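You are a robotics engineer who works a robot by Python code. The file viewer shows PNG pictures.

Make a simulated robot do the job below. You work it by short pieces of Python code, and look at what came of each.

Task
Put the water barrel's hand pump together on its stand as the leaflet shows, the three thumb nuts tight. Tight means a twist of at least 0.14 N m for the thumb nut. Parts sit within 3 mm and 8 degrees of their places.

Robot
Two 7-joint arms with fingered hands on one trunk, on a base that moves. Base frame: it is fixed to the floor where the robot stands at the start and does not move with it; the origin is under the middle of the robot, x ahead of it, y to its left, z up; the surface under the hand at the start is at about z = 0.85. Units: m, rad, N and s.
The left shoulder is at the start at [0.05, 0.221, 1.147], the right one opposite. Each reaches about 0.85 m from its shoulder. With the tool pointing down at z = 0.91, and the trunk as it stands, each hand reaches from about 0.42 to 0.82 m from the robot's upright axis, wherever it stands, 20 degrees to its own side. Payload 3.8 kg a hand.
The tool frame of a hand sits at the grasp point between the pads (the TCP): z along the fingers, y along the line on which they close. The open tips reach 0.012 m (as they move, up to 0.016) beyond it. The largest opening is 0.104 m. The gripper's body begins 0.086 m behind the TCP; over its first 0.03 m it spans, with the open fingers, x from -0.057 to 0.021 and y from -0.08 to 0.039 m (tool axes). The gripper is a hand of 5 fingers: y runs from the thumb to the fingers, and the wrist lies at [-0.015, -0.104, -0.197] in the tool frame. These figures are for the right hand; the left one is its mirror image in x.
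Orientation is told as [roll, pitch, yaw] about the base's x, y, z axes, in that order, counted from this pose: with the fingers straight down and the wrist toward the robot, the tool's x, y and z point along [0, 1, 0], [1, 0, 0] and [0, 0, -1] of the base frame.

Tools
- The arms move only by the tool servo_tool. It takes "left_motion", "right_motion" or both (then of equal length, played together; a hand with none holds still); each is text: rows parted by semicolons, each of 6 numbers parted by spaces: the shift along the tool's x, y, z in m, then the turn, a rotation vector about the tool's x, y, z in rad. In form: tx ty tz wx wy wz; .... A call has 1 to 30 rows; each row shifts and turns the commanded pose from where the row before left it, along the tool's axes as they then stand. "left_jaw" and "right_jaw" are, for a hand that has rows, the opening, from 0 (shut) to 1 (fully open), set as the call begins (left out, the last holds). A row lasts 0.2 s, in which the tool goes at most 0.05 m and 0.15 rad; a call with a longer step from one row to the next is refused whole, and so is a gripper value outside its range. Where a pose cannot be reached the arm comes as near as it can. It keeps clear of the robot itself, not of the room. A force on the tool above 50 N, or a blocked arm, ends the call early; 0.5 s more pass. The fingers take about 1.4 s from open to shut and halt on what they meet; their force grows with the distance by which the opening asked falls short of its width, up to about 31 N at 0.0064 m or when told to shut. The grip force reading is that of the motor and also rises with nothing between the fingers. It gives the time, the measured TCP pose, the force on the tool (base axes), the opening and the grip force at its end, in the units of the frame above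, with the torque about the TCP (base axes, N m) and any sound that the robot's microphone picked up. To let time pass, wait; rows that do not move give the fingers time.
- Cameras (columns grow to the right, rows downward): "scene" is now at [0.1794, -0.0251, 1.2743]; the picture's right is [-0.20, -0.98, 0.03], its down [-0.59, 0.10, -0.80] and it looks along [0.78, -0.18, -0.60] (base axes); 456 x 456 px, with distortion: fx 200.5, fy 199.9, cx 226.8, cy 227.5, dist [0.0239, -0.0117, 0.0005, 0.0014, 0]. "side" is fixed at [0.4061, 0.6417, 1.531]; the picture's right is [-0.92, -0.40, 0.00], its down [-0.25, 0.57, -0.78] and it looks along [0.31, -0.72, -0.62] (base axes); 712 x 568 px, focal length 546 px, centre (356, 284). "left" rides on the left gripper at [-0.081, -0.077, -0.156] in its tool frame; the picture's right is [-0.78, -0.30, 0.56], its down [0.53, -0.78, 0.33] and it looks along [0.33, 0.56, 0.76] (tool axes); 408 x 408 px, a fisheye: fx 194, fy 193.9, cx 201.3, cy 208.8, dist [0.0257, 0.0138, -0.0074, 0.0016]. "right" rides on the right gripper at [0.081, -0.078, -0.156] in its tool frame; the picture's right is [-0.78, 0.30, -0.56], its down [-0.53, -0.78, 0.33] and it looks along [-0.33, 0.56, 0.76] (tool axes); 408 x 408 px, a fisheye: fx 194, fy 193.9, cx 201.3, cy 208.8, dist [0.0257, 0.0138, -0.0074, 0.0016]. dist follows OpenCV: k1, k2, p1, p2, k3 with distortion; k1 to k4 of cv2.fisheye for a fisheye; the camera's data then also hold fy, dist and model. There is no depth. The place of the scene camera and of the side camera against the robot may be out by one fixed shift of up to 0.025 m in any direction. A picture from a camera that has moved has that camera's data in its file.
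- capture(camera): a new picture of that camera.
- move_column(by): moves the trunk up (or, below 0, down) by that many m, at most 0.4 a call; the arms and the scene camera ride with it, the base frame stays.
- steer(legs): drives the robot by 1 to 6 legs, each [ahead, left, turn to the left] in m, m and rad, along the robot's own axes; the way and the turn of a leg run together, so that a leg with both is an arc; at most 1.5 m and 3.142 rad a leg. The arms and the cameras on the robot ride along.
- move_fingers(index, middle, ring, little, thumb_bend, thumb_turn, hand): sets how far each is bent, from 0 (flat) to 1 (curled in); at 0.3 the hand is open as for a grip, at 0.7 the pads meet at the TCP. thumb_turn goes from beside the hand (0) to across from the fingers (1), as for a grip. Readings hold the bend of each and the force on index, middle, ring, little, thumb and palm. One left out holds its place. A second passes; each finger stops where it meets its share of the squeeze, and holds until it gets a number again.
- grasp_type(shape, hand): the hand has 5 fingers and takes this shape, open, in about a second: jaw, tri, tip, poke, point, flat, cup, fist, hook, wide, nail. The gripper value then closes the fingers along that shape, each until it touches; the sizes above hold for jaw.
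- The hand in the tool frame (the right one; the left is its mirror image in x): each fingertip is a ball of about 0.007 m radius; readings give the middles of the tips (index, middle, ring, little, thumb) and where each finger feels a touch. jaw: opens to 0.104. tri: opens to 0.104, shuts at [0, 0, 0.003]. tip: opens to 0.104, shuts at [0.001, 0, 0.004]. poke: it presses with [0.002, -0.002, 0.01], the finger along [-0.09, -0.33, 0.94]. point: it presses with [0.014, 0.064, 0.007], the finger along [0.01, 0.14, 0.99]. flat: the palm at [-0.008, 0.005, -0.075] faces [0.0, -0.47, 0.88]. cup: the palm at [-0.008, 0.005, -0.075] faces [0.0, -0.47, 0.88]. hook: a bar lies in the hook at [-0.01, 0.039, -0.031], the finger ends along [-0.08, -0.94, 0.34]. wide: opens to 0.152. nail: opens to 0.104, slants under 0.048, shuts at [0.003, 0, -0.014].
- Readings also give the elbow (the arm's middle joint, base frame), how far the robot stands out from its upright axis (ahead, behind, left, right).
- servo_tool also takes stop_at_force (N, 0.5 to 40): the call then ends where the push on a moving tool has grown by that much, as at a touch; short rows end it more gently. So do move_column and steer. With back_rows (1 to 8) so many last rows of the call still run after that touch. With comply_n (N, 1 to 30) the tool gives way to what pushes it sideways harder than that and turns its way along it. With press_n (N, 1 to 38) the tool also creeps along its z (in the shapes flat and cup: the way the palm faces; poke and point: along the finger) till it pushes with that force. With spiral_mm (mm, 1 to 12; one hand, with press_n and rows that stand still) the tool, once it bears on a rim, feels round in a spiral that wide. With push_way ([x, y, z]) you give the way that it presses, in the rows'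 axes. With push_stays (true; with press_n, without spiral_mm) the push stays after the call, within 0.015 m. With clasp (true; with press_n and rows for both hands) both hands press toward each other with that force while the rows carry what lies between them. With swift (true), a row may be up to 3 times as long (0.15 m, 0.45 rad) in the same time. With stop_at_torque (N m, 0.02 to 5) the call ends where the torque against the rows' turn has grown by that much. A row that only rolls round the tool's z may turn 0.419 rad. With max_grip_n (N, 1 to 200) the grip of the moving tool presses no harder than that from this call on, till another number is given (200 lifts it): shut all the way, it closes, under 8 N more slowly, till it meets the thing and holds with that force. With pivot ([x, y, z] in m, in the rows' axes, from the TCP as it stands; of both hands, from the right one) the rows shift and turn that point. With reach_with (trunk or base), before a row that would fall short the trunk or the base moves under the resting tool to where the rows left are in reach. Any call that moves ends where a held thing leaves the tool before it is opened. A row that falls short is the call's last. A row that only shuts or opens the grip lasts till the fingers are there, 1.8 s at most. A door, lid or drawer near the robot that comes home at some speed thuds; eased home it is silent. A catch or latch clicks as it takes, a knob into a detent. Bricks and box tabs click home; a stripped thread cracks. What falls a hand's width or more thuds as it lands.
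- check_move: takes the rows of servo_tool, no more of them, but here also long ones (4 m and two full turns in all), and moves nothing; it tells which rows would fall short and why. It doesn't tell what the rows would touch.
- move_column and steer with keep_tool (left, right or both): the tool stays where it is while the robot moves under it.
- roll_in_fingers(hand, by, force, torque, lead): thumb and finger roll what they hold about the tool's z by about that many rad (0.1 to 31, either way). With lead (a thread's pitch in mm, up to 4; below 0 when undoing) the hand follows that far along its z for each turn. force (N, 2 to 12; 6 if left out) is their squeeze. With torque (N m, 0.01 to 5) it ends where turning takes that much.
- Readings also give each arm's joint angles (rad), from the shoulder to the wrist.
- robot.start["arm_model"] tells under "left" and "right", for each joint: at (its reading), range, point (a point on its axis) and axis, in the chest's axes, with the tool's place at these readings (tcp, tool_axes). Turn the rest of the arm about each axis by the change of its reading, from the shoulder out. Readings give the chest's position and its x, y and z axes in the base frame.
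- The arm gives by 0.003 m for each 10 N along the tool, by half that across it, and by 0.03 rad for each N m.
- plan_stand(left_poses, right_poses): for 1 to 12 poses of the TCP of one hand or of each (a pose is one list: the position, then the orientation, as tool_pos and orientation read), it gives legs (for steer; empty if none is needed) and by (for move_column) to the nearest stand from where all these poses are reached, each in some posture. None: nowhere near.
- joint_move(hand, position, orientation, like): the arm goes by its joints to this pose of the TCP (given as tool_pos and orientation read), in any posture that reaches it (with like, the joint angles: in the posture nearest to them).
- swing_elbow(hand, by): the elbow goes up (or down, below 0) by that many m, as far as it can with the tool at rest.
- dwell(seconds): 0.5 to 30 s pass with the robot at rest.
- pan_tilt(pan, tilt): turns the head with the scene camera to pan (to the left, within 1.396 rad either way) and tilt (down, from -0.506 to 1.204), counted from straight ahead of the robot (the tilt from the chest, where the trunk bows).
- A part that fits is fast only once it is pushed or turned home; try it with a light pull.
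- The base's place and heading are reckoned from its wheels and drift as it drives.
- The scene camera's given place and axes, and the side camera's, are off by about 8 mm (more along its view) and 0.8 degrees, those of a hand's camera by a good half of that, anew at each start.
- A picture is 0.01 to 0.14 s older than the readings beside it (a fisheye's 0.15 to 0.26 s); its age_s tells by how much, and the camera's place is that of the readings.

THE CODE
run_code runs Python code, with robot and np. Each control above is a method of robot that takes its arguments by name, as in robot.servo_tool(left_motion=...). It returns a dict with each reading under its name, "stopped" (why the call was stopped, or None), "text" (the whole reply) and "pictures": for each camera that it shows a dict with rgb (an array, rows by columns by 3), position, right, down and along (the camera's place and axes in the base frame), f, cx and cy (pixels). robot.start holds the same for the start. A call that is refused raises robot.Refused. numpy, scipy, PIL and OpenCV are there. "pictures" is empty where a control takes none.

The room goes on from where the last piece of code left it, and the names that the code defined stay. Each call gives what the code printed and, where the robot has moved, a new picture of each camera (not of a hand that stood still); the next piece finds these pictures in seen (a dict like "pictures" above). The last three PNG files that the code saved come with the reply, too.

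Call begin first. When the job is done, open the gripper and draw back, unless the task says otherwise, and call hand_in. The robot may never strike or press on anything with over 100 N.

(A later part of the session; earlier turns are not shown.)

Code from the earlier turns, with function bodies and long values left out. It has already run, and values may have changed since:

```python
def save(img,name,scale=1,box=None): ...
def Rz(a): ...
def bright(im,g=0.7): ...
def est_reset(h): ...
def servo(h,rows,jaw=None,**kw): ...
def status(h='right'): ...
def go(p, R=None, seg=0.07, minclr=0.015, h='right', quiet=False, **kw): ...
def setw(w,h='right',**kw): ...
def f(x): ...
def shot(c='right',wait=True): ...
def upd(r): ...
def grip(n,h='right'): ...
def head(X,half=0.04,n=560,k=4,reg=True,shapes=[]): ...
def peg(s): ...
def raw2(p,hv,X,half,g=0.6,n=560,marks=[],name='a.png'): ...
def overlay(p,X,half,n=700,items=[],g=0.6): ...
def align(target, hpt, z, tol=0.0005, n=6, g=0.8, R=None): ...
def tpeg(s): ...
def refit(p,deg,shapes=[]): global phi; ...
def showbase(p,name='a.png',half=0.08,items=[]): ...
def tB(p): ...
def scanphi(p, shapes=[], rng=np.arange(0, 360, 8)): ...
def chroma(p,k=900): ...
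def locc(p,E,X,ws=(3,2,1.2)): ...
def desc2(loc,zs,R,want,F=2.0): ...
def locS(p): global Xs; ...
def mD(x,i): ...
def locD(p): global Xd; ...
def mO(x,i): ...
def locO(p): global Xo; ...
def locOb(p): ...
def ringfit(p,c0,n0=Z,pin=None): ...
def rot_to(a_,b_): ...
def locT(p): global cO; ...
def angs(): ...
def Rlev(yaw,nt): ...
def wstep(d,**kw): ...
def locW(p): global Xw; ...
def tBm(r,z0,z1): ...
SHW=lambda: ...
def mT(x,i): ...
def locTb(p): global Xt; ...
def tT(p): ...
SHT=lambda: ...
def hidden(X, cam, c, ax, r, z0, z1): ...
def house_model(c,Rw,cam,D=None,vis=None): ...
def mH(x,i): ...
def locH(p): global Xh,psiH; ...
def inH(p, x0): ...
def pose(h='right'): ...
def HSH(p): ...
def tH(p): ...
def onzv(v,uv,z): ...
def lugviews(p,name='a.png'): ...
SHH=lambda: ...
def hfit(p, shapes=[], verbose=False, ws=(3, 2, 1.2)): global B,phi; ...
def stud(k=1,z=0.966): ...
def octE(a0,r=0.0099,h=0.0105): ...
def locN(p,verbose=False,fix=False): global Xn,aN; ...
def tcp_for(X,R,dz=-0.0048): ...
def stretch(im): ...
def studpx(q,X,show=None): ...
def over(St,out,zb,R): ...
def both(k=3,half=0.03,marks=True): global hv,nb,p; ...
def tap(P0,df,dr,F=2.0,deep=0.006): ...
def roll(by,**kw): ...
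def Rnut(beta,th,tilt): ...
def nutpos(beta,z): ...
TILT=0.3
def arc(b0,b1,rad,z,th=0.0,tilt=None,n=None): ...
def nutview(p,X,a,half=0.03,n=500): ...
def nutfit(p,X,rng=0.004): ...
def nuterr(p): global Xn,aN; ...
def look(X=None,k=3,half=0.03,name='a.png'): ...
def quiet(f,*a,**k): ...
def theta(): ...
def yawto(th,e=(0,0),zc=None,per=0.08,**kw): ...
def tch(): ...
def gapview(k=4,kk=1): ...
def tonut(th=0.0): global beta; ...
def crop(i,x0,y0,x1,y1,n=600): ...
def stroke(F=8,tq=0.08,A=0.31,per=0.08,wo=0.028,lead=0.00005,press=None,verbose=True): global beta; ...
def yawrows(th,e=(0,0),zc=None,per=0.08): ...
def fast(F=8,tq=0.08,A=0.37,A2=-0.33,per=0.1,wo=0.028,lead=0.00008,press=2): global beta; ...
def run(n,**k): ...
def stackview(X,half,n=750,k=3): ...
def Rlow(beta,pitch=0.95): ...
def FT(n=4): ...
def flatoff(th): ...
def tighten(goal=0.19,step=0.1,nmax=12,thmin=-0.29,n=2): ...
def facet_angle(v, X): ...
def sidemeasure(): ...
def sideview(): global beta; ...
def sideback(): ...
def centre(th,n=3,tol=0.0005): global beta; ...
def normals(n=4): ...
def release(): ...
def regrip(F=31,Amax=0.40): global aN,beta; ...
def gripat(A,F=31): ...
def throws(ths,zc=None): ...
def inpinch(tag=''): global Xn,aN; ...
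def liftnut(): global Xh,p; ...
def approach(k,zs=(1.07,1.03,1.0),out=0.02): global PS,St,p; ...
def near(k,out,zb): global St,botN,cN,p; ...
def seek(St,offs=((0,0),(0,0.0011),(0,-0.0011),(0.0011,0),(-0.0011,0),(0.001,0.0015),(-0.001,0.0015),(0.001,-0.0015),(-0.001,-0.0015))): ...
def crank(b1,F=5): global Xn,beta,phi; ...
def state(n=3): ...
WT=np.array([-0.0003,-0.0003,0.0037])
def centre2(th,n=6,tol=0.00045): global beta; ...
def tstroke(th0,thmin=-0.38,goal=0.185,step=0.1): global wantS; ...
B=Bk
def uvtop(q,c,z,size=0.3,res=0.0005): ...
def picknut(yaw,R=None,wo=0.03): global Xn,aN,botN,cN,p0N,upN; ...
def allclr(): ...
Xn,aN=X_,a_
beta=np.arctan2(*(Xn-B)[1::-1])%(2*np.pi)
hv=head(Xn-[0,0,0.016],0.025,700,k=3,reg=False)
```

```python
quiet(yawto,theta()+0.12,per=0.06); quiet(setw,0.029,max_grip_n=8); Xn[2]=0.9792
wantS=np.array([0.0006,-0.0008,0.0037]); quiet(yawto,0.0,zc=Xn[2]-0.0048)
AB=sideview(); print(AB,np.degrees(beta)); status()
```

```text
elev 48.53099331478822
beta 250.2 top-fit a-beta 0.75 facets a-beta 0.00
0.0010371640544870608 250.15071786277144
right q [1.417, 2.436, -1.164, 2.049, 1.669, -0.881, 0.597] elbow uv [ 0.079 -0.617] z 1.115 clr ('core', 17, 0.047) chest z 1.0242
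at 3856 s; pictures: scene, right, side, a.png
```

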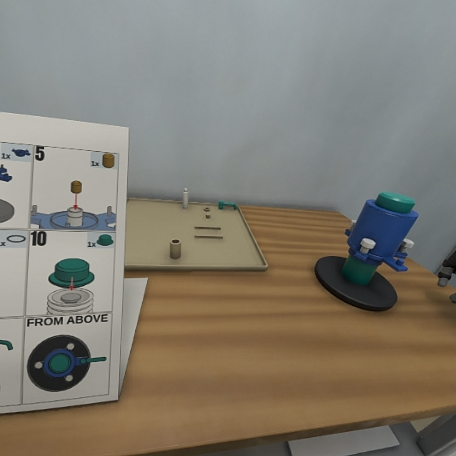

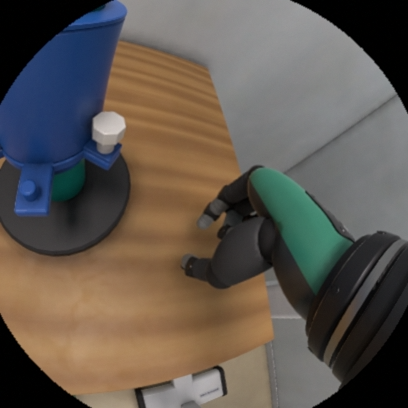

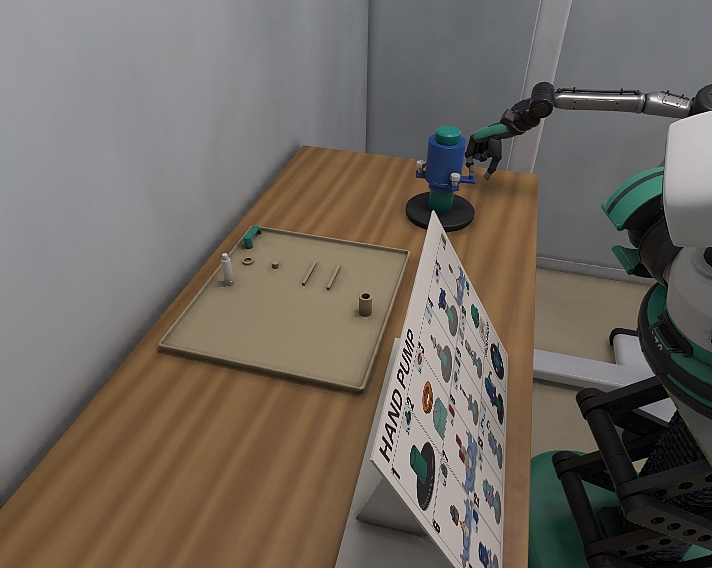

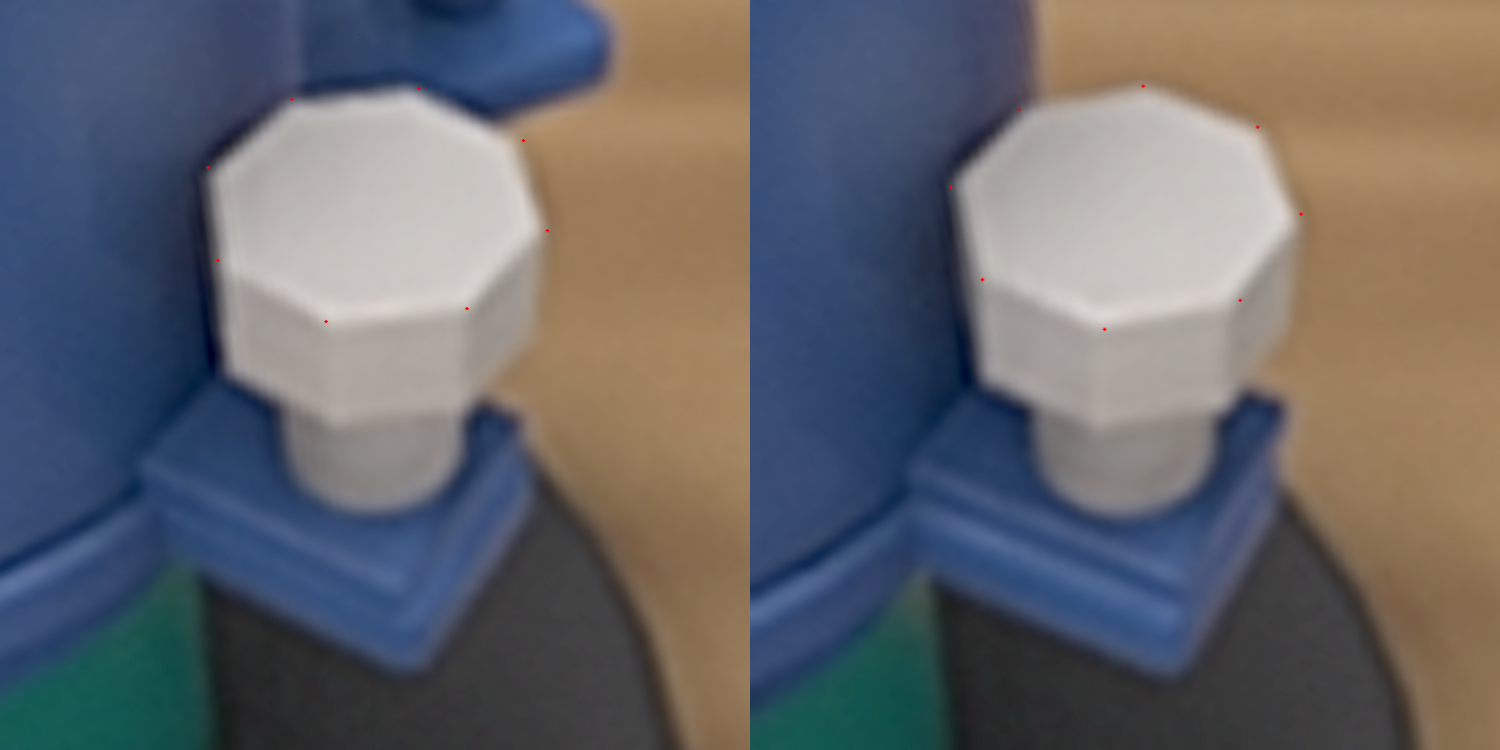

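```python
def tstroke(th0,thmin=-0.38,goal=0.185,step=0.1):
    global wantS
    wantS=WT.copy(); quiet(setw,0.026,max_grip_n=8)
    if not centre2(th0): print('not centred'); return 'nc'
    quiet(grip,8); quiet(grip,31); Tn,Fr,Ft,Fz=state(2)
    if tch() is None: return 'slipped'
    res='end'; Tm=0; log=[]
    while theta()>thmin+0.02:
        st=step if Tm<0.1 else 0.06
        r=quiet(yawto,max(theta()-st,thmin),per=0.05)
        if r.get('heard'): print('HEARD',r['heard']); res='heard'; break
        Tn,Fr,Ft,Fz=state(1 if Tm<0.13 else 2); Tm=(Tn-Ft*0.0512)/2; log.append(Tm)
        if tch() is None: return 'slipped'
        if Tm>=goal: res='goal'; break
        if abs(Fr)>3.3: res='side'; break
    quiet(yawto,theta()+0.2,per=0.1); quiet(servo,'right',[np.zeros(6)]*2,jaw=0,max_grip_n=5); quiet(setw,0.028,max_grip_n=8); quiet(yawto,0.1,per=0.1,zc=Xn[2]-0.0048)
    return res,np.round(log,3)
sideback(); print(tstroke(0.25)); look()
```

```text
nut [ 0.6439 -0.4985  0.9792] s 7.6
  nut [ 0.6434 -0.4983  0.9792] s 6.8
  nut [ 0.643  -0.4984  0.9792] s 6.5
  centre x 0.7 y -0.1 z 0.9 ff 0.1
  centre x 0.6 y 0.4 z 0.2 ff 0.1
  centre x -0.8 y -0.4 z -0.1 ff 0.0
  centre x -0.2 y 0.5 z -0.1 ff 0.1
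th 0.24 Tn -0.006 Fr 1.3 Ft -0.2 (0.008) Fz -0.0 ff [13.9, 14.3] tips [[-0.4, 13.3, 4.1], [-0.2, -16.2, 2.3]] touch [[0.8, 9.2, 4.1], [1.3, -10.8, 3.2]]
th 0.14 Tn -0.021 Fr 1.2 Ft -0.7 (0.038) Fz 0.2 ff [18.0, 19.0] tips [[0.4, 13.2, 3.9], [-0.1, -15.7, 3.2]] touch [[1.2, 8.7, 4.2], [0.0, -10.9, 2.9]]
th 0.04 Tn 0.058 Fr 1.0 Ft -1.7 (0.087) Fz 0.6 ff [27.5, 29.6] tips [[0.4, 13.2, 3.9], [-1.1, -15.4, 1.6]] touch [[0.5, 9.2, 3.9], [-1.2, -10.8, 2.2]]
th -0.06 Tn 0.099 Fr 0.8 Ft -1.3 (0.065) Fz -0.3 ff [29.2, 30.6] tips [[0.4, 13.2, 3.9], [0.5, -15.4, 2.3]] touch [[0.7, 10.3, 4.3], [-0.4, -11.7, 3.2]]
th -0.16 Tn 0.108 Fr 1.0 Ft -2.0 (0.102) Fz 0.5 ff [29.3, 31.2] tips [[0.4, 13.2, 3.9], [0.5, -15.4, 2.3]] touch [[1.3, 9.8, 4.4], [-0.5, -9.4, 3.6]]
th -0.22 Tn 0.078 Fr 0.9 Ft -2.3 (0.118) Fz 0.3 ff [29.2, 31.3] tips [[0.4, 13.2, 3.9], [0.5, -15.4, 2.3]] touch [[1.7, 10.4, 3.7], [-0.3, -9.6, 3.4]]
th -0.32 Tn 0.118 Fr 1.9 Ft -2.2 (0.113) Fz 0.5 ff [28.5, 30.0] tips [[0.0, 13.4, 4.5], [2.8, -16.1, 1.9]] touch [[0.9, 9.9, 4.0], [2.4, -11.1, 2.8]]
th -0.38 Tn 0.138 Fr 0.6 Ft -2.4 (0.125) Fz 0.9 ff [28.6, 30.9] tips [[0.0, 13.4, 4.5], [1.9, -15.7, 2.0]] touch [[1.1, 10.3, 3.7], [1.4, -10.9, 3.0]]
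('end', array([0.008, 0.072, 0.082, 0.105, 0.098, 0.115, 0.131]))
at 3892 s; pictures: scene, right, side, a.png
```

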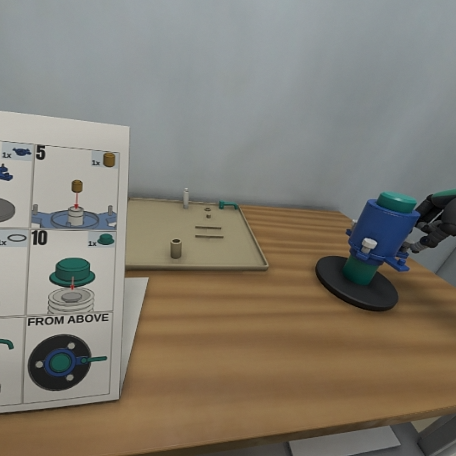

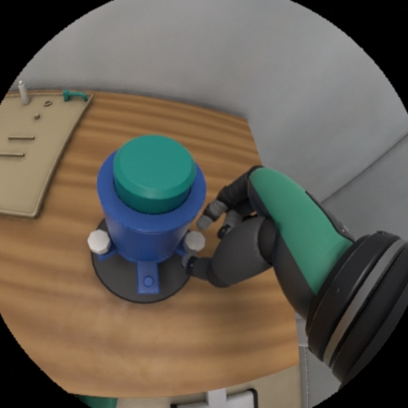

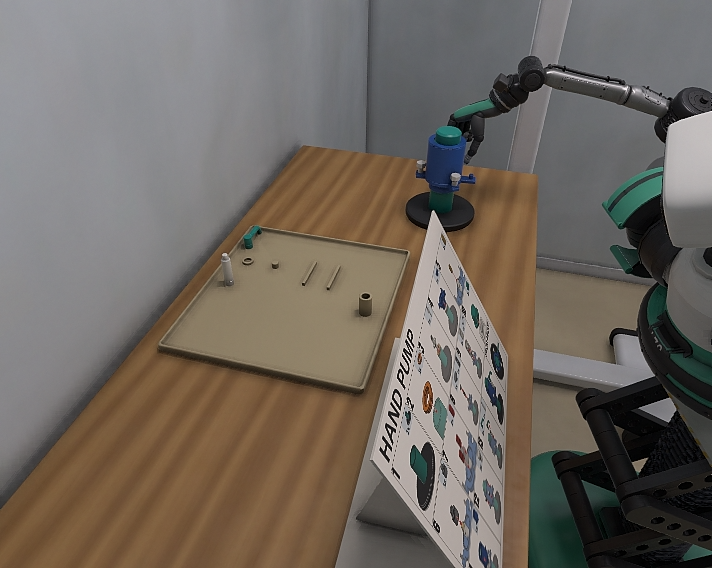

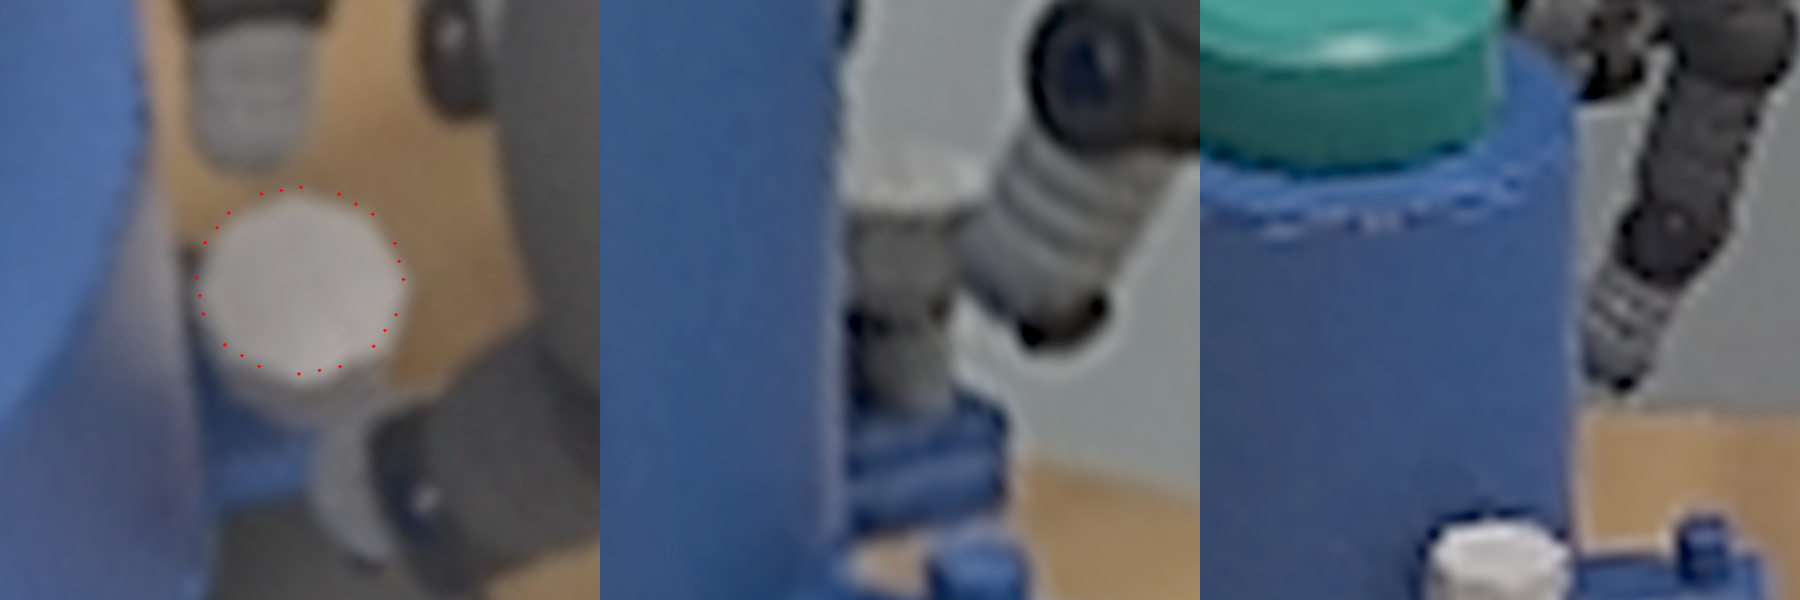

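```python
wantS=np.array([0.0006,-0.0008,0.0037]); AB=sideview(); print(AB,np.degrees(beta))
```

```text
elev 48.32776284855616
beta 250.0 top-fit a-beta 0.32 facets a-beta 0.27
0.26799849072007476 250.0383421225868
at 3900 s; pictures: scene, right, side, a.png
```

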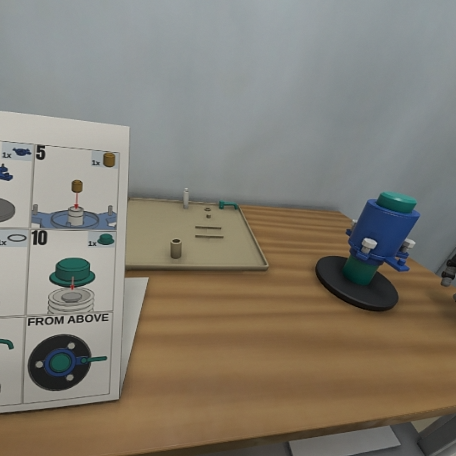

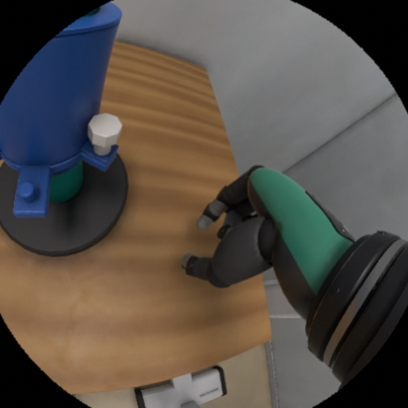

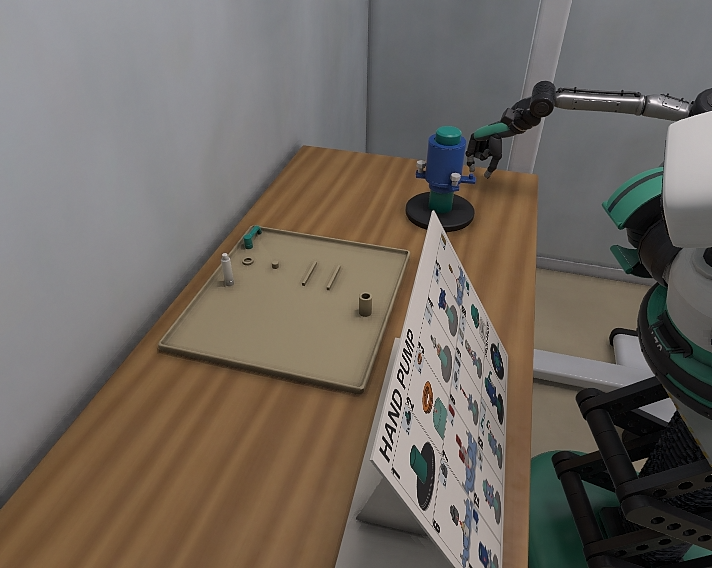

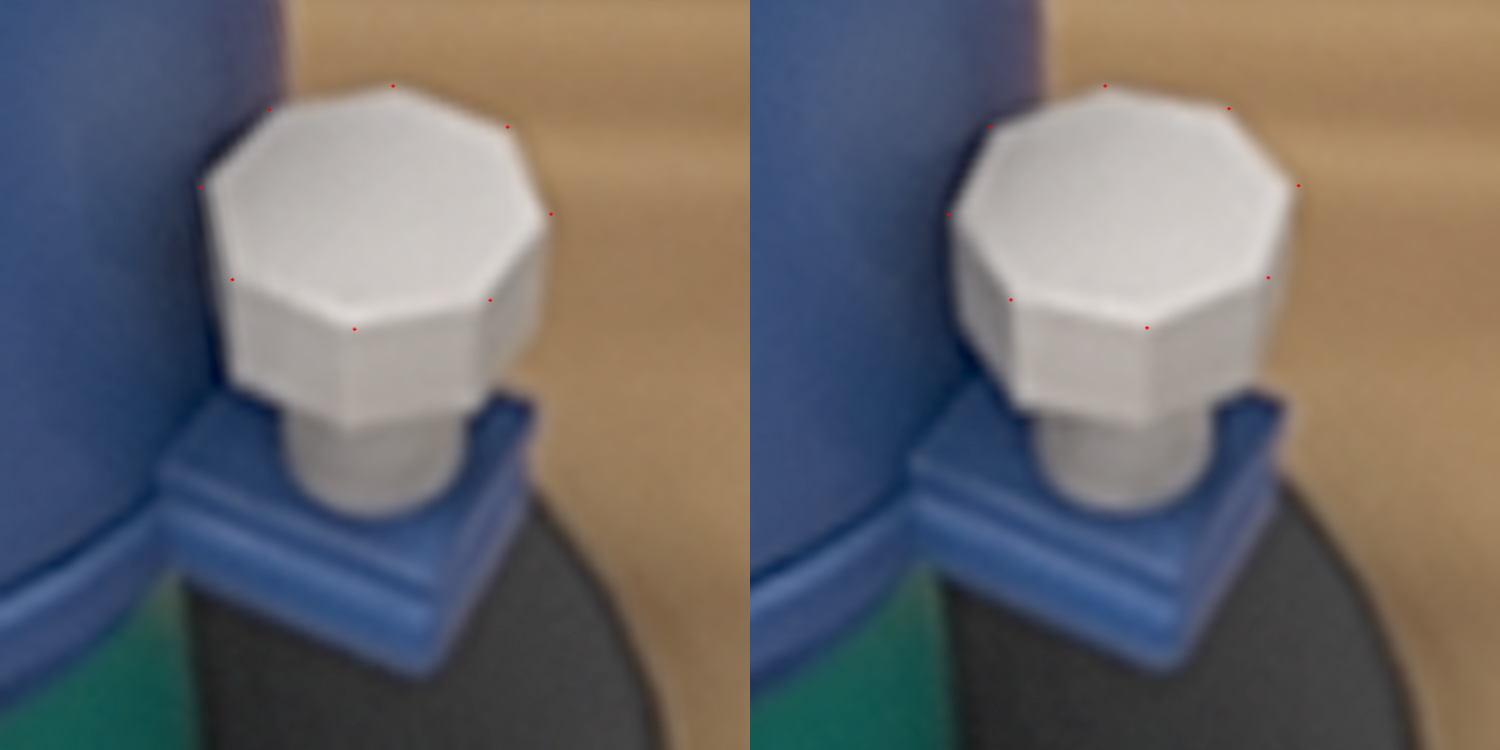

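```python
sideback(); print(tstroke(0.46)); look()
```

```text
nut [ 0.6435 -0.4985  0.9792] s 7.4
  nut [ 0.6427 -0.497   0.9792] s 6.7
  nut [ 0.6433 -0.4983  0.9792] s 6.6
  centre x -0.2 y -0.4 z 0.0 ff 0.1
th 0.45 Tn -0.026 Fr 1.4 Ft 0.3 (-0.015) Fz 0.3 ff [29.8, 29.7] tips [[0.9, 13.6, 4.1], [-0.5, -13.9, 2.4]] touch [[1.8, 10.5, 4.7], [0.8, -9.2, 2.6]]
th 0.35 Tn 0.039 Fr 0.9 Ft -0.5 (0.024) Fz 0.4 ff [28.9, 29.9] tips [[0.9, 13.6, 4.1], [-0.7, -14.0, 1.9]] touch [[1.5, 10.2, 3.9], [0.4, -9.6, 3.0]]
th 0.26 Tn 0.069 Fr 0.5 Ft -1.7 (0.086) Fz -0.1 ff [28.3, 30.8] tips [[0.9, 13.6, 4.1], [-2.8, -13.7, 2.4]] touch [[0.6, 9.9, 4.1], [-0.2, -9.8, 3.2]]
th 0.15 Tn 0.118 Fr 1.3 Ft -2.3 (0.117) Fz 0.7 ff [29.1, 32.0] tips [[0.8, 13.5, 4.2], [-1.0, -13.8, 2.8]] touch [[1.0, 10.1, 4.0], [-1.0, -10.2, 3.0]]
th 0.10 Tn 0.148 Fr 1.4 Ft -2.1 (0.107) Fz 0.8 ff [27.3, 29.5] tips [[0.4, 13.3, 3.6], [2.9, -15.4, 3.0]] touch [[0.8, 10.5, 4.2], [1.6, -9.7, 2.9]]
th 0.04 Tn 0.117 Fr 1.0 Ft -2.7 (0.140) Fz 0.6 ff [27.3, 30.1] tips [[0.4, 13.3, 3.6], [2.1, -15.2, 2.7]] touch [[1.2, 9.8, 4.0], [1.9, -10.0, 2.7]]
th -0.02 Tn 0.158 Fr -0.9 Ft -2.4 (0.125) Fz -0.1 ff [28.7, 31.3] tips [[-0.2, 13.9, 3.7], [-0.2, -14.3, 2.3]] touch [[1.0, 10.3, 3.6], [0.3, -9.8, 2.3]]
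th -0.08 Tn 0.142 Fr 0.0 Ft -3.2 (0.163) Fz 0.3 ff [28.9, 32.3] tips [[0.7, 13.8, 3.6], [-0.2, -14.3, 2.3]] touch [[0.0, 10.5, 4.1], [-0.5, -10.0, 3.4]]
th -0.14 Tn 0.162 Fr 1.0 Ft -3.6 (0.186) Fz 0.9 ff [28.7, 32.5] tips [[0.7, 13.8, 3.6], [-0.3, -14.5, 1.9]] touch [[-0.2, 10.4, 4.6], [-0.5, -10.4, 2.8]]
th -0.20 Tn 0.187 Fr 0.5 Ft -3.7 (0.187) Fz 0.7 ff [28.6, 32.5] tips [[0.7, 13.0, 4.0], [0.1, -13.1, 2.6]] touch [[0.4, 9.9, 3.9], [0.1, -10.5, 3.6]]
('goal', array([0.031, 0.077, 0.118, 0.128, 0.129, 0.142, 0.153, 0.174, 0.187]))
at 3936 s; pictures: scene, right, side, a.png
```

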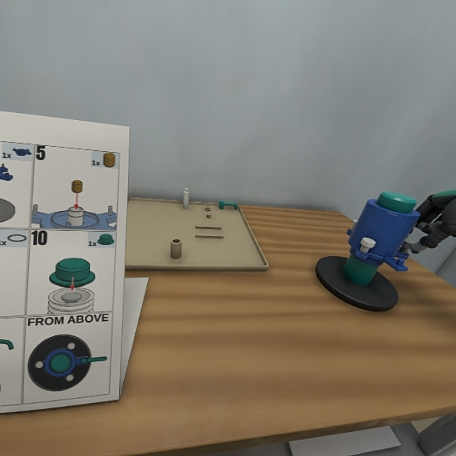

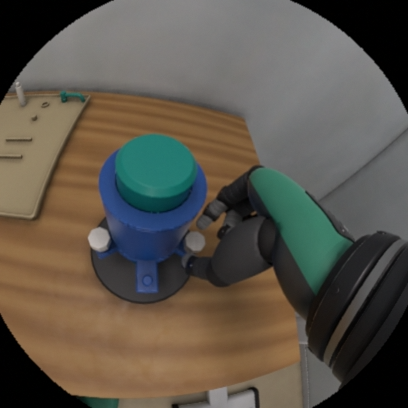

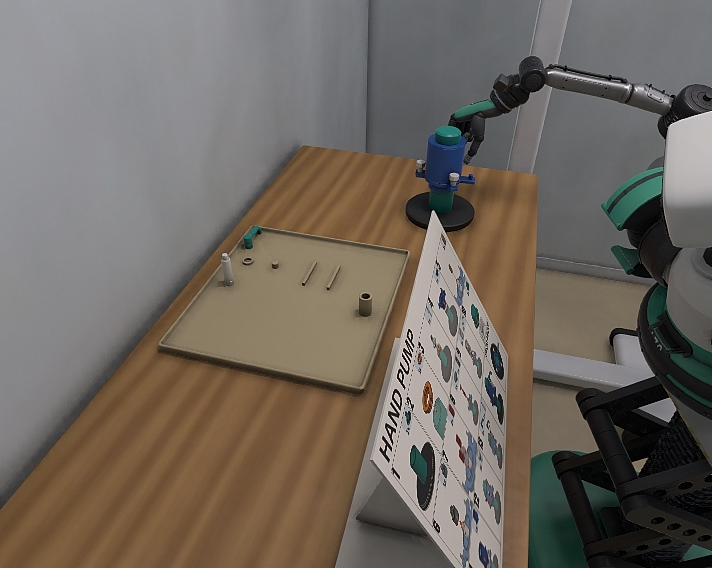

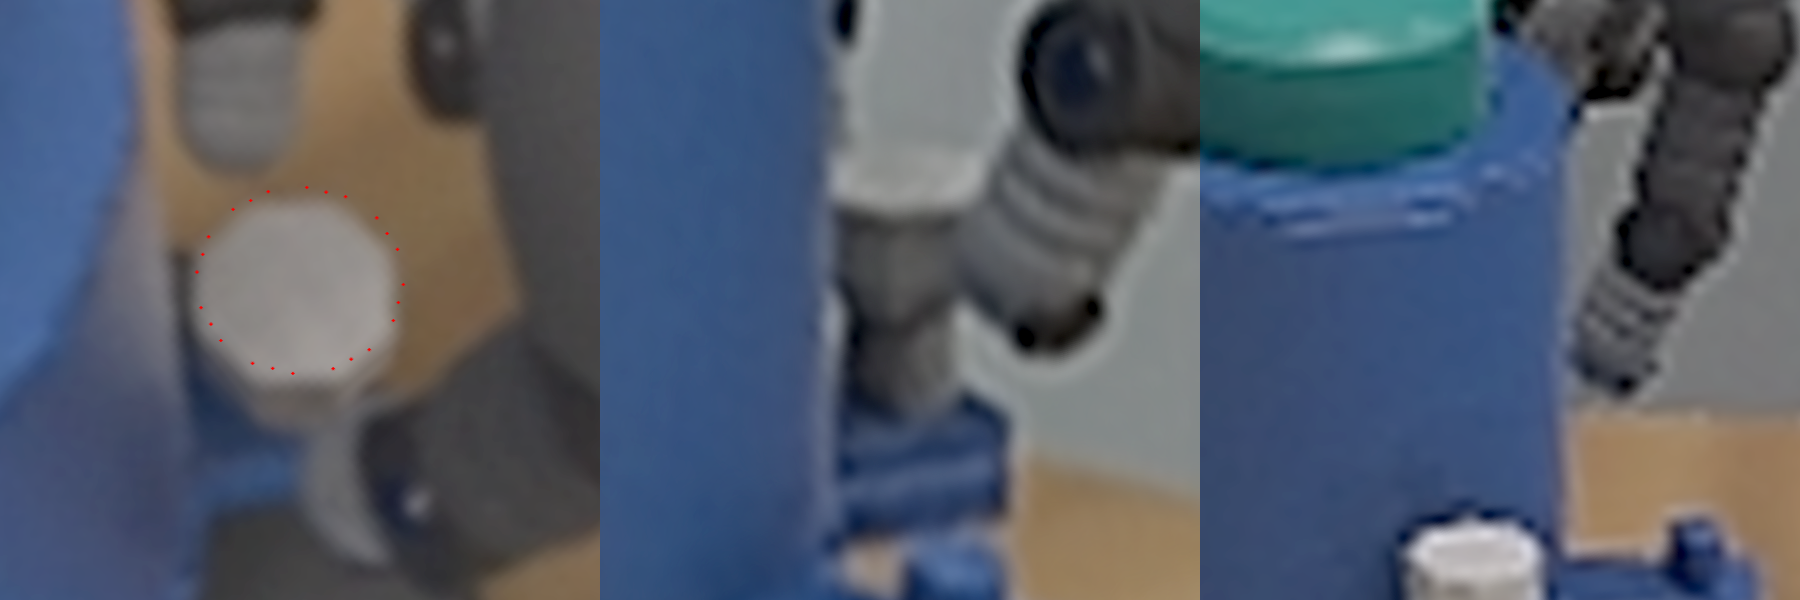

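```python
wantS=np.array([0.0006,-0.0008,0.0037]); AB=sideview(); print(AB,np.degrees(beta))
```

```text
elev 47.870391358614114
beta 249.3 top-fit a-beta 0.55 facets a-beta 0.61
0.6064273517267766 249.29173814546536
at 3943 s; pictures: scene, right, side, a.png
```

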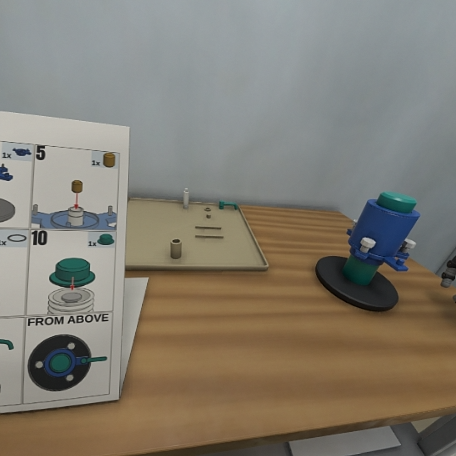

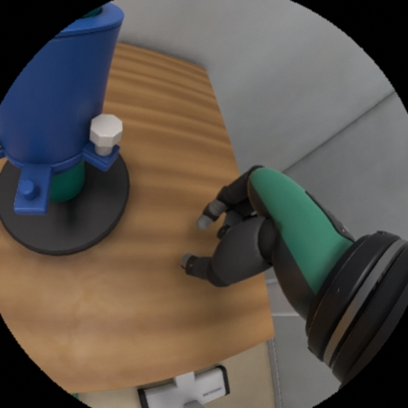

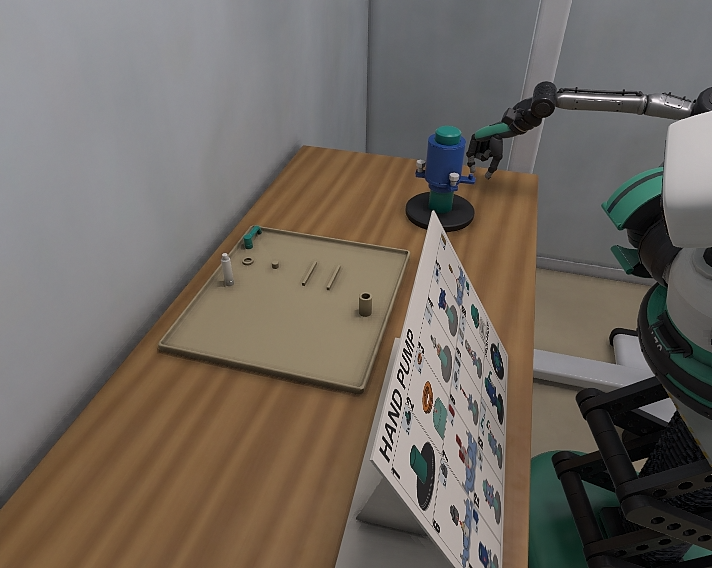

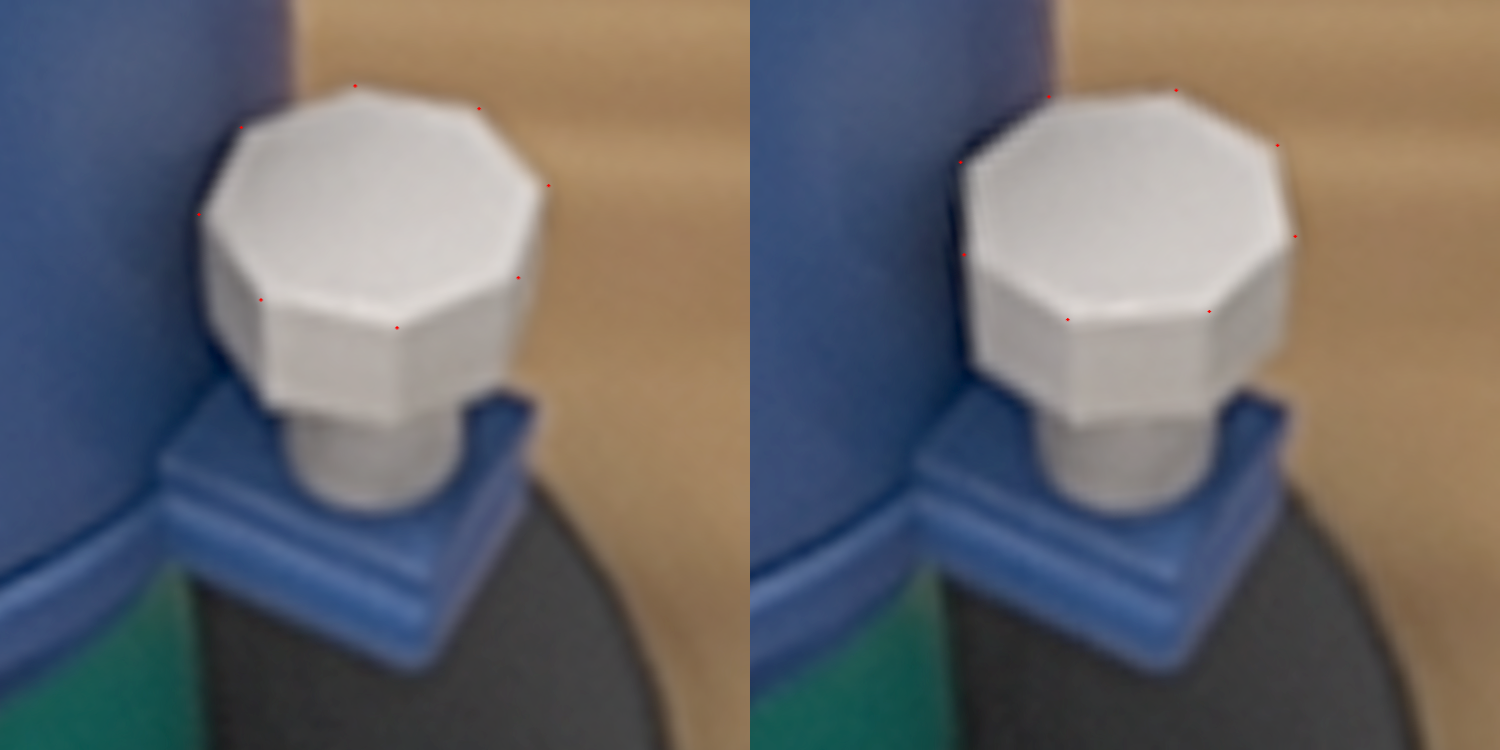

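```python
phi=beta-np.radians(60)
sideback(); crank(np.radians(188)); status(); allclr(); print(np.degrees(phi))
```

```text
nut [ 0.6425 -0.499   0.9792] s 7.6
  nut [ 0.6427 -0.4987  0.9792] s 6.7
  nut [ 0.643  -0.499   0.9792] s 6.9
  centre [-0.6  0.2]
234 [-1.0, -1.4, 0.2] 5.1 ('core', 16, 0.057)
218 [-1.2, 1.0, 0.7] 5.0 ('core', 16, 0.058)
203 [-1.3, -1.6, -0.1] 5.5 ('core', 16, 0.059)
188 [-2.1, 0.0, -0.1] 5.3 ('core', 16, 0.06)
right q [0.958, 2.185, -0.356, 2.262, 1.499, -1.735, 2.297] elbow uv [ 0.187 -0.621] z 1.157 clr ('core', 16, 0.06) chest z 1.0248
{'board': (15, 0.297), 'table': (0, 0.193), 'wall': (17, 0.43), 'pole': (6, 0.207), 'pump': (16, 0.11), 'riser': (17, 0.502), 'core': (16, 0.06), 'holder': (15, 0.37)}
128.354738345817
at 3962 s; pictures: scene, right, side
```

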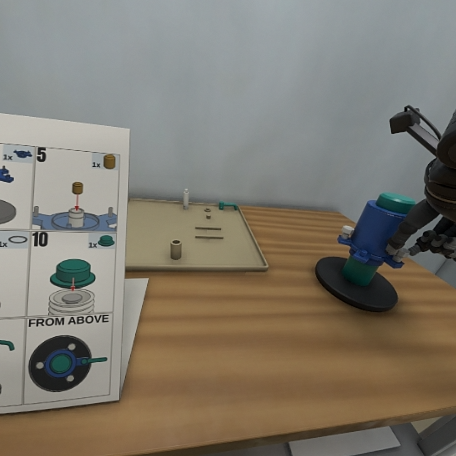

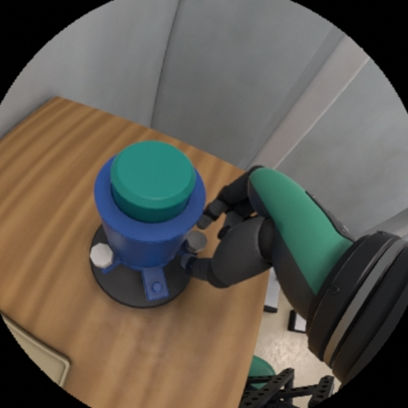

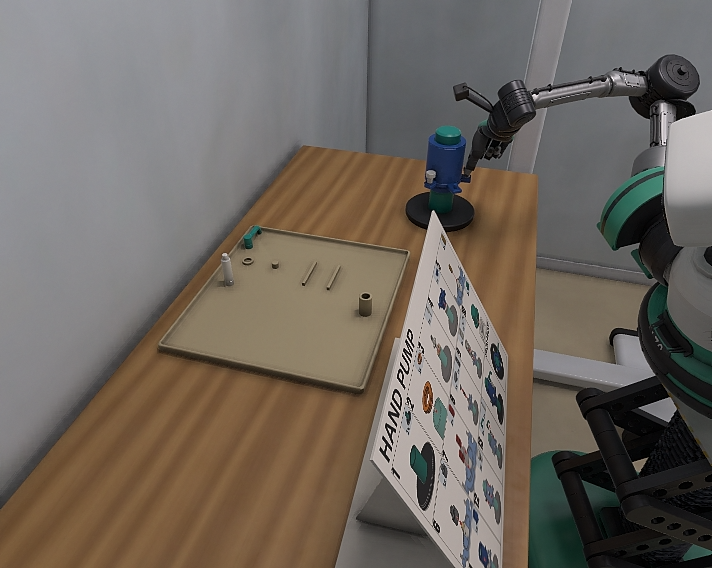

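```python
def nextnut(b1):
    global beta,Xn
    o=Rz(beta)@[1.,0,0]
    r=quiet(wstep,[o*0.001+[0,0,0.004]]*5,stop_at_force=2)
    if r['stopped']: raise RuntimeError('touch')
    go(np.r_[B[:2],1.0]+o*0.08,Rnut(beta,0,TILT),quiet=True,stop_at_force=3)
    arc(beta,b1,0.08,1.0); beta=b1; Xn=np.r_[B[:2],0.9792]+Rz(b1)@[0.0512,0,0]
    p=shot(); X_,a_,s_=nutfit(p,Xn,0.006); print(Xn,X_,s_); save(nutview(p,X_,a_,0.04,600),'a.png')
    if s_>3: Xn=X_
nextnut(np.radians(308))
```

```text
right q [1.67, 1.595, -0.796, 1.169, 1.953, -1.681, -0.415] elbow uv [ 0.288 -0.642] z 1.029 clr ('core', 16, 0.088) chest z 1.0234
[ 0.6918 -0.4916  0.9792] [ 0.6961 -0.4888  0.9792] 6.004572145609716
at 3976 s; pictures: scene, right, side, a.png
```

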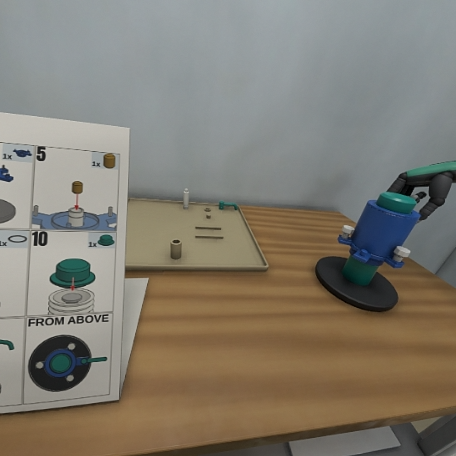

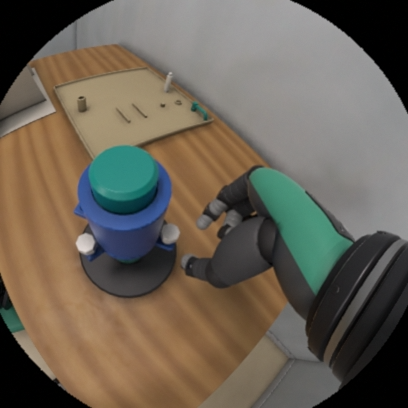

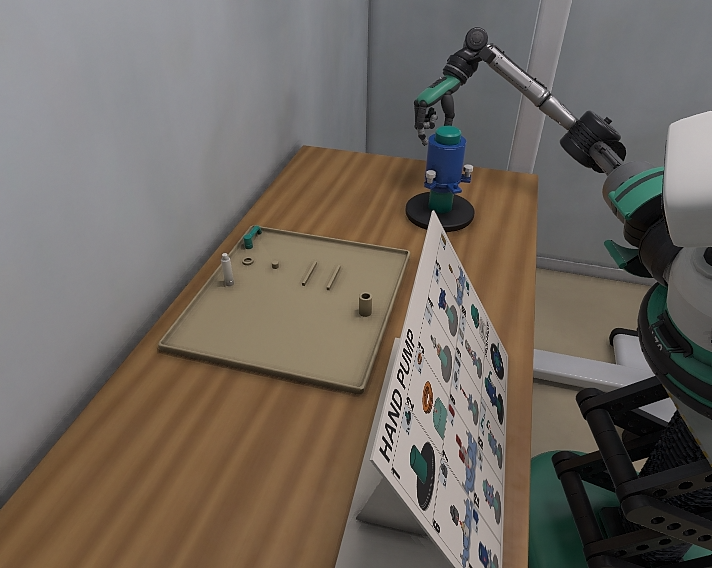

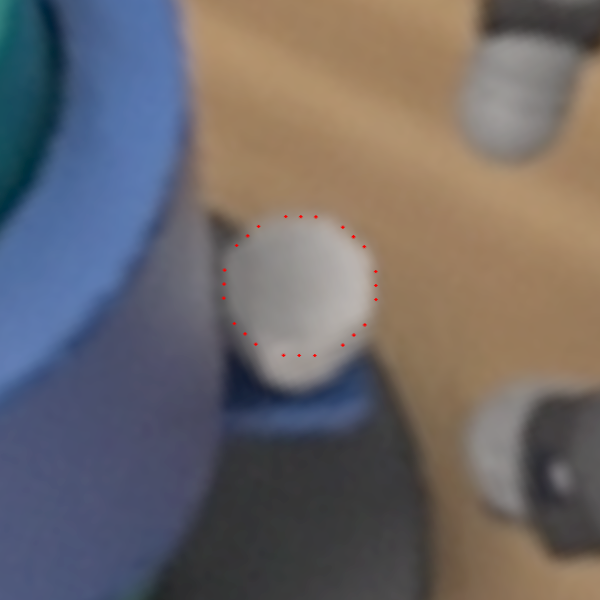

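```python
r=upd(robot.swing_elbow(hand='right',by=0.06)); est_reset('right'); status()
tonut(); phi=beta-np.radians(180); crank(np.radians(248)); status()
AB=sideview(); print(AB,np.degrees(beta))
```

```text
right q [1.403, 1.625, -0.695, 1.187, 2.025, -1.581, -0.456] elbow uv [ 0.274 -0.646] z 1.059 clr ('pole', 11, 0.086) chest z 1.0505
  nut [ 0.6964 -0.4883  0.9792] s 5.7
  nut [ 0.6958 -0.488   0.9792] s 4.3
  nut [ 0.6951 -0.4886  0.9792] s 3.8
  centre [ 1.4 -0.1]
  centre [0.6 0.1]
298 [-0.2, 1.2, 0.0] 3.1 ('core', 16, 0.06)
281 [-0.4, -0.4, 0.4] 2.2 ('core', 16, 0.058)
265 [0.5, -1.1, -0.1] 2.7 ('core', 16, 0.058)
248 [-1.0, -2.0, 2.0] 4.9 ('core', 16, 0.057)
right q [1.182, 2.374, -0.897, 2.086, 1.803, -0.827, 0.876] elbow uv [ 0.105 -0.62 ] z 1.175 clr ('core', 16, 0.056) chest z 1.051
elev 48.61723718771699
beta 249.5 top-fit a-beta 0.70 facets a-beta 0.05
0.047571071546800514 249.48987364216757
at 4004 s; pictures: scene, right, side, a.png
```

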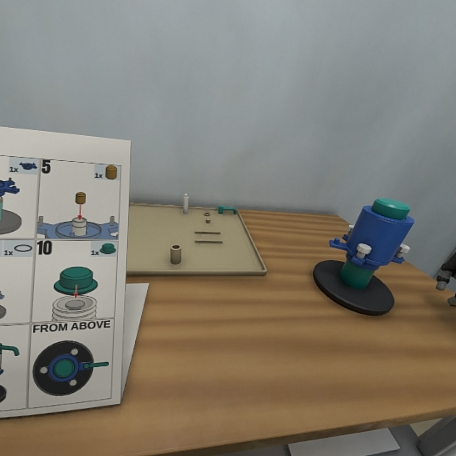

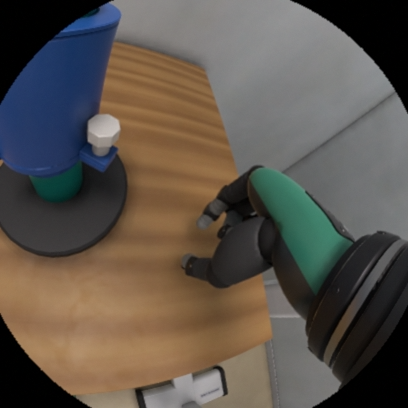

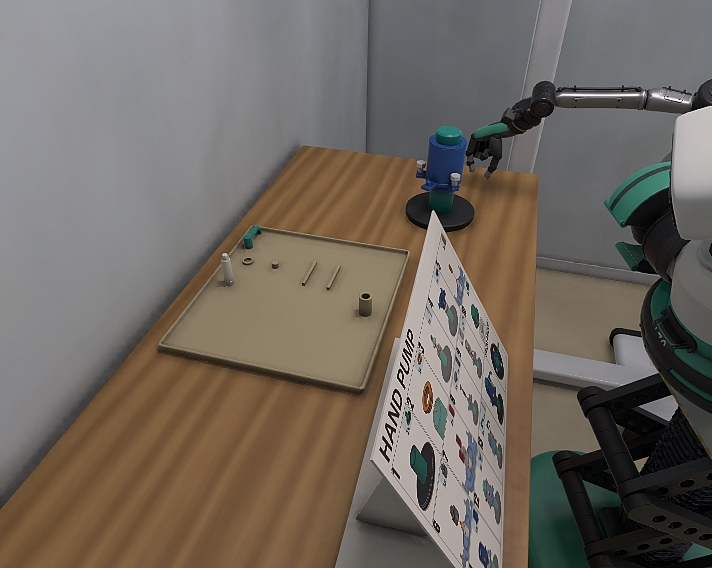

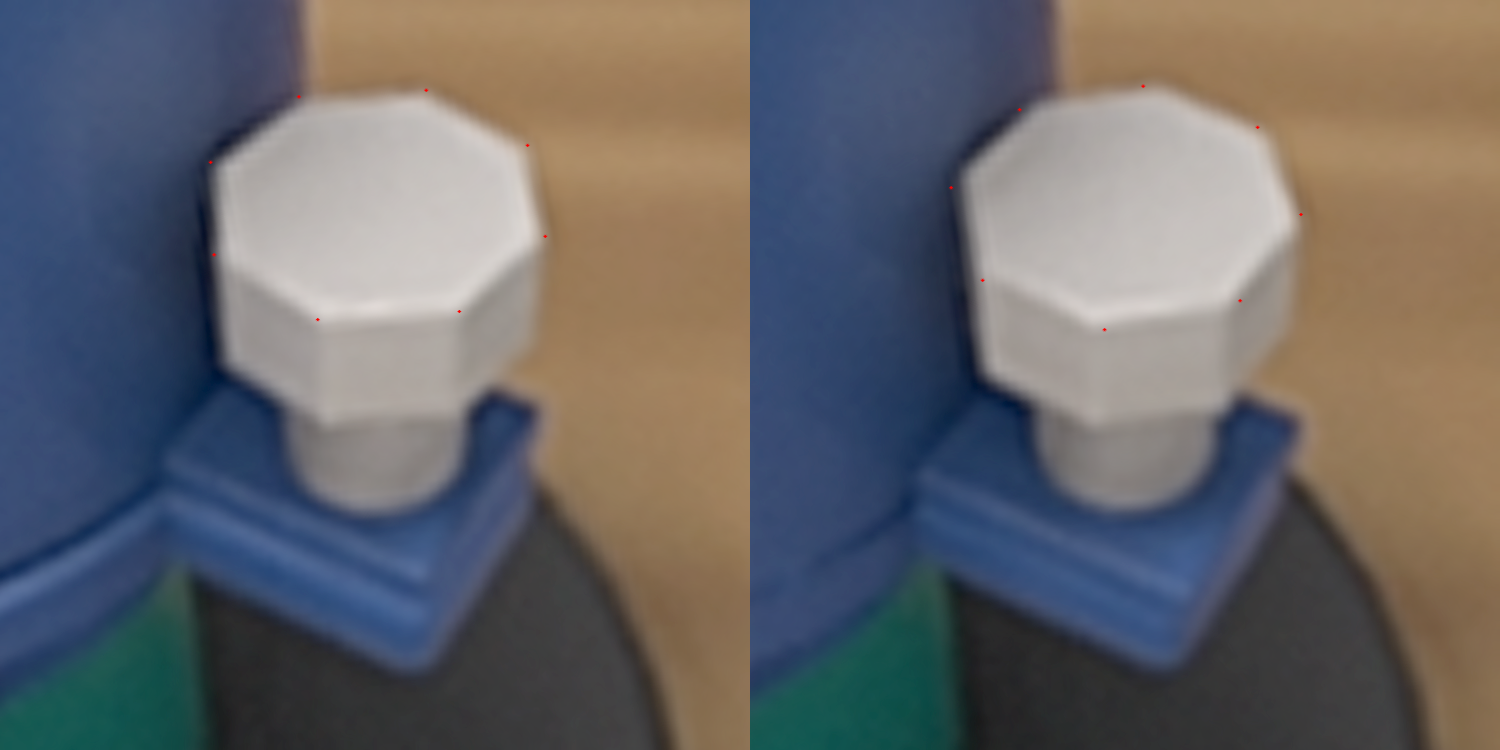

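```python
sideback(); print(tstroke(0.24)); wantS=np.array([0.0006,-0.0008,0.0037]); look()
```

```text
nut [ 0.6429 -0.498   0.9792] s 7.2
  nut [ 0.6423 -0.4991  0.9792] s 5.9
  nut [ 0.6427 -0.4981  0.9792] s 5.8
  centre x 2.3 y -0.1 z -0.8 ff 0.1
  centre x 0.4 y 0.2 z -0.6 ff 0.1
th 0.23 Tn -0.035 Fr 0.4 Ft 0.5 (-0.024) Fz -0.1 ff [12.3, 11.9] tips [[0.0, 15.8, 3.9], [0.4, -14.2, 2.3]] touch [[1.3, 11.5, 4.2], [1.1, -9.1, 3.3]]
th 0.13 Tn 0.010 Fr -0.3 Ft -0.8 (0.042) Fz 0.9 ff [11.7, 12.6] tips [[0.0, 15.8, 3.9], [-1.0, -15.4, 2.1]] touch [[0.9, 9.8, 4.8], [0.0, -10.2, 3.0]]
th 0.03 Tn 0.099 Fr 1.6 Ft -0.5 (0.027) Fz 0.1 ff [12.9, 15.3] tips [[1.3, 14.0, 3.5], [-1.0, -15.4, 2.1]] touch [[1.2, 10.2, 4.0], [1.0, -9.9, 2.8]]
th -0.06 Tn 0.117 Fr 1.3 Ft -3.0 (0.152) Fz 0.9 ff [26.6, 30.8] tips [[1.3, 14.0, 3.5], [-1.4, -13.4, 2.5]] touch [[1.6, 9.9, 2.8], [-1.5, -10.3, 3.3]]
th -0.12 Tn 0.227 Fr 1.8 Ft -3.3 (0.171) Fz 0.7 ff [27.2, 32.6] tips [[1.3, 14.0, 3.5], [-1.4, -13.4, 2.5]] touch [[0.2, 10.2, 3.1], [-1.2, -10.1, 2.8]]
('goal', array([0.026, 0.063, 0.135, 0.199]))
at 4035 s; pictures: scene, right, side, a.png
```

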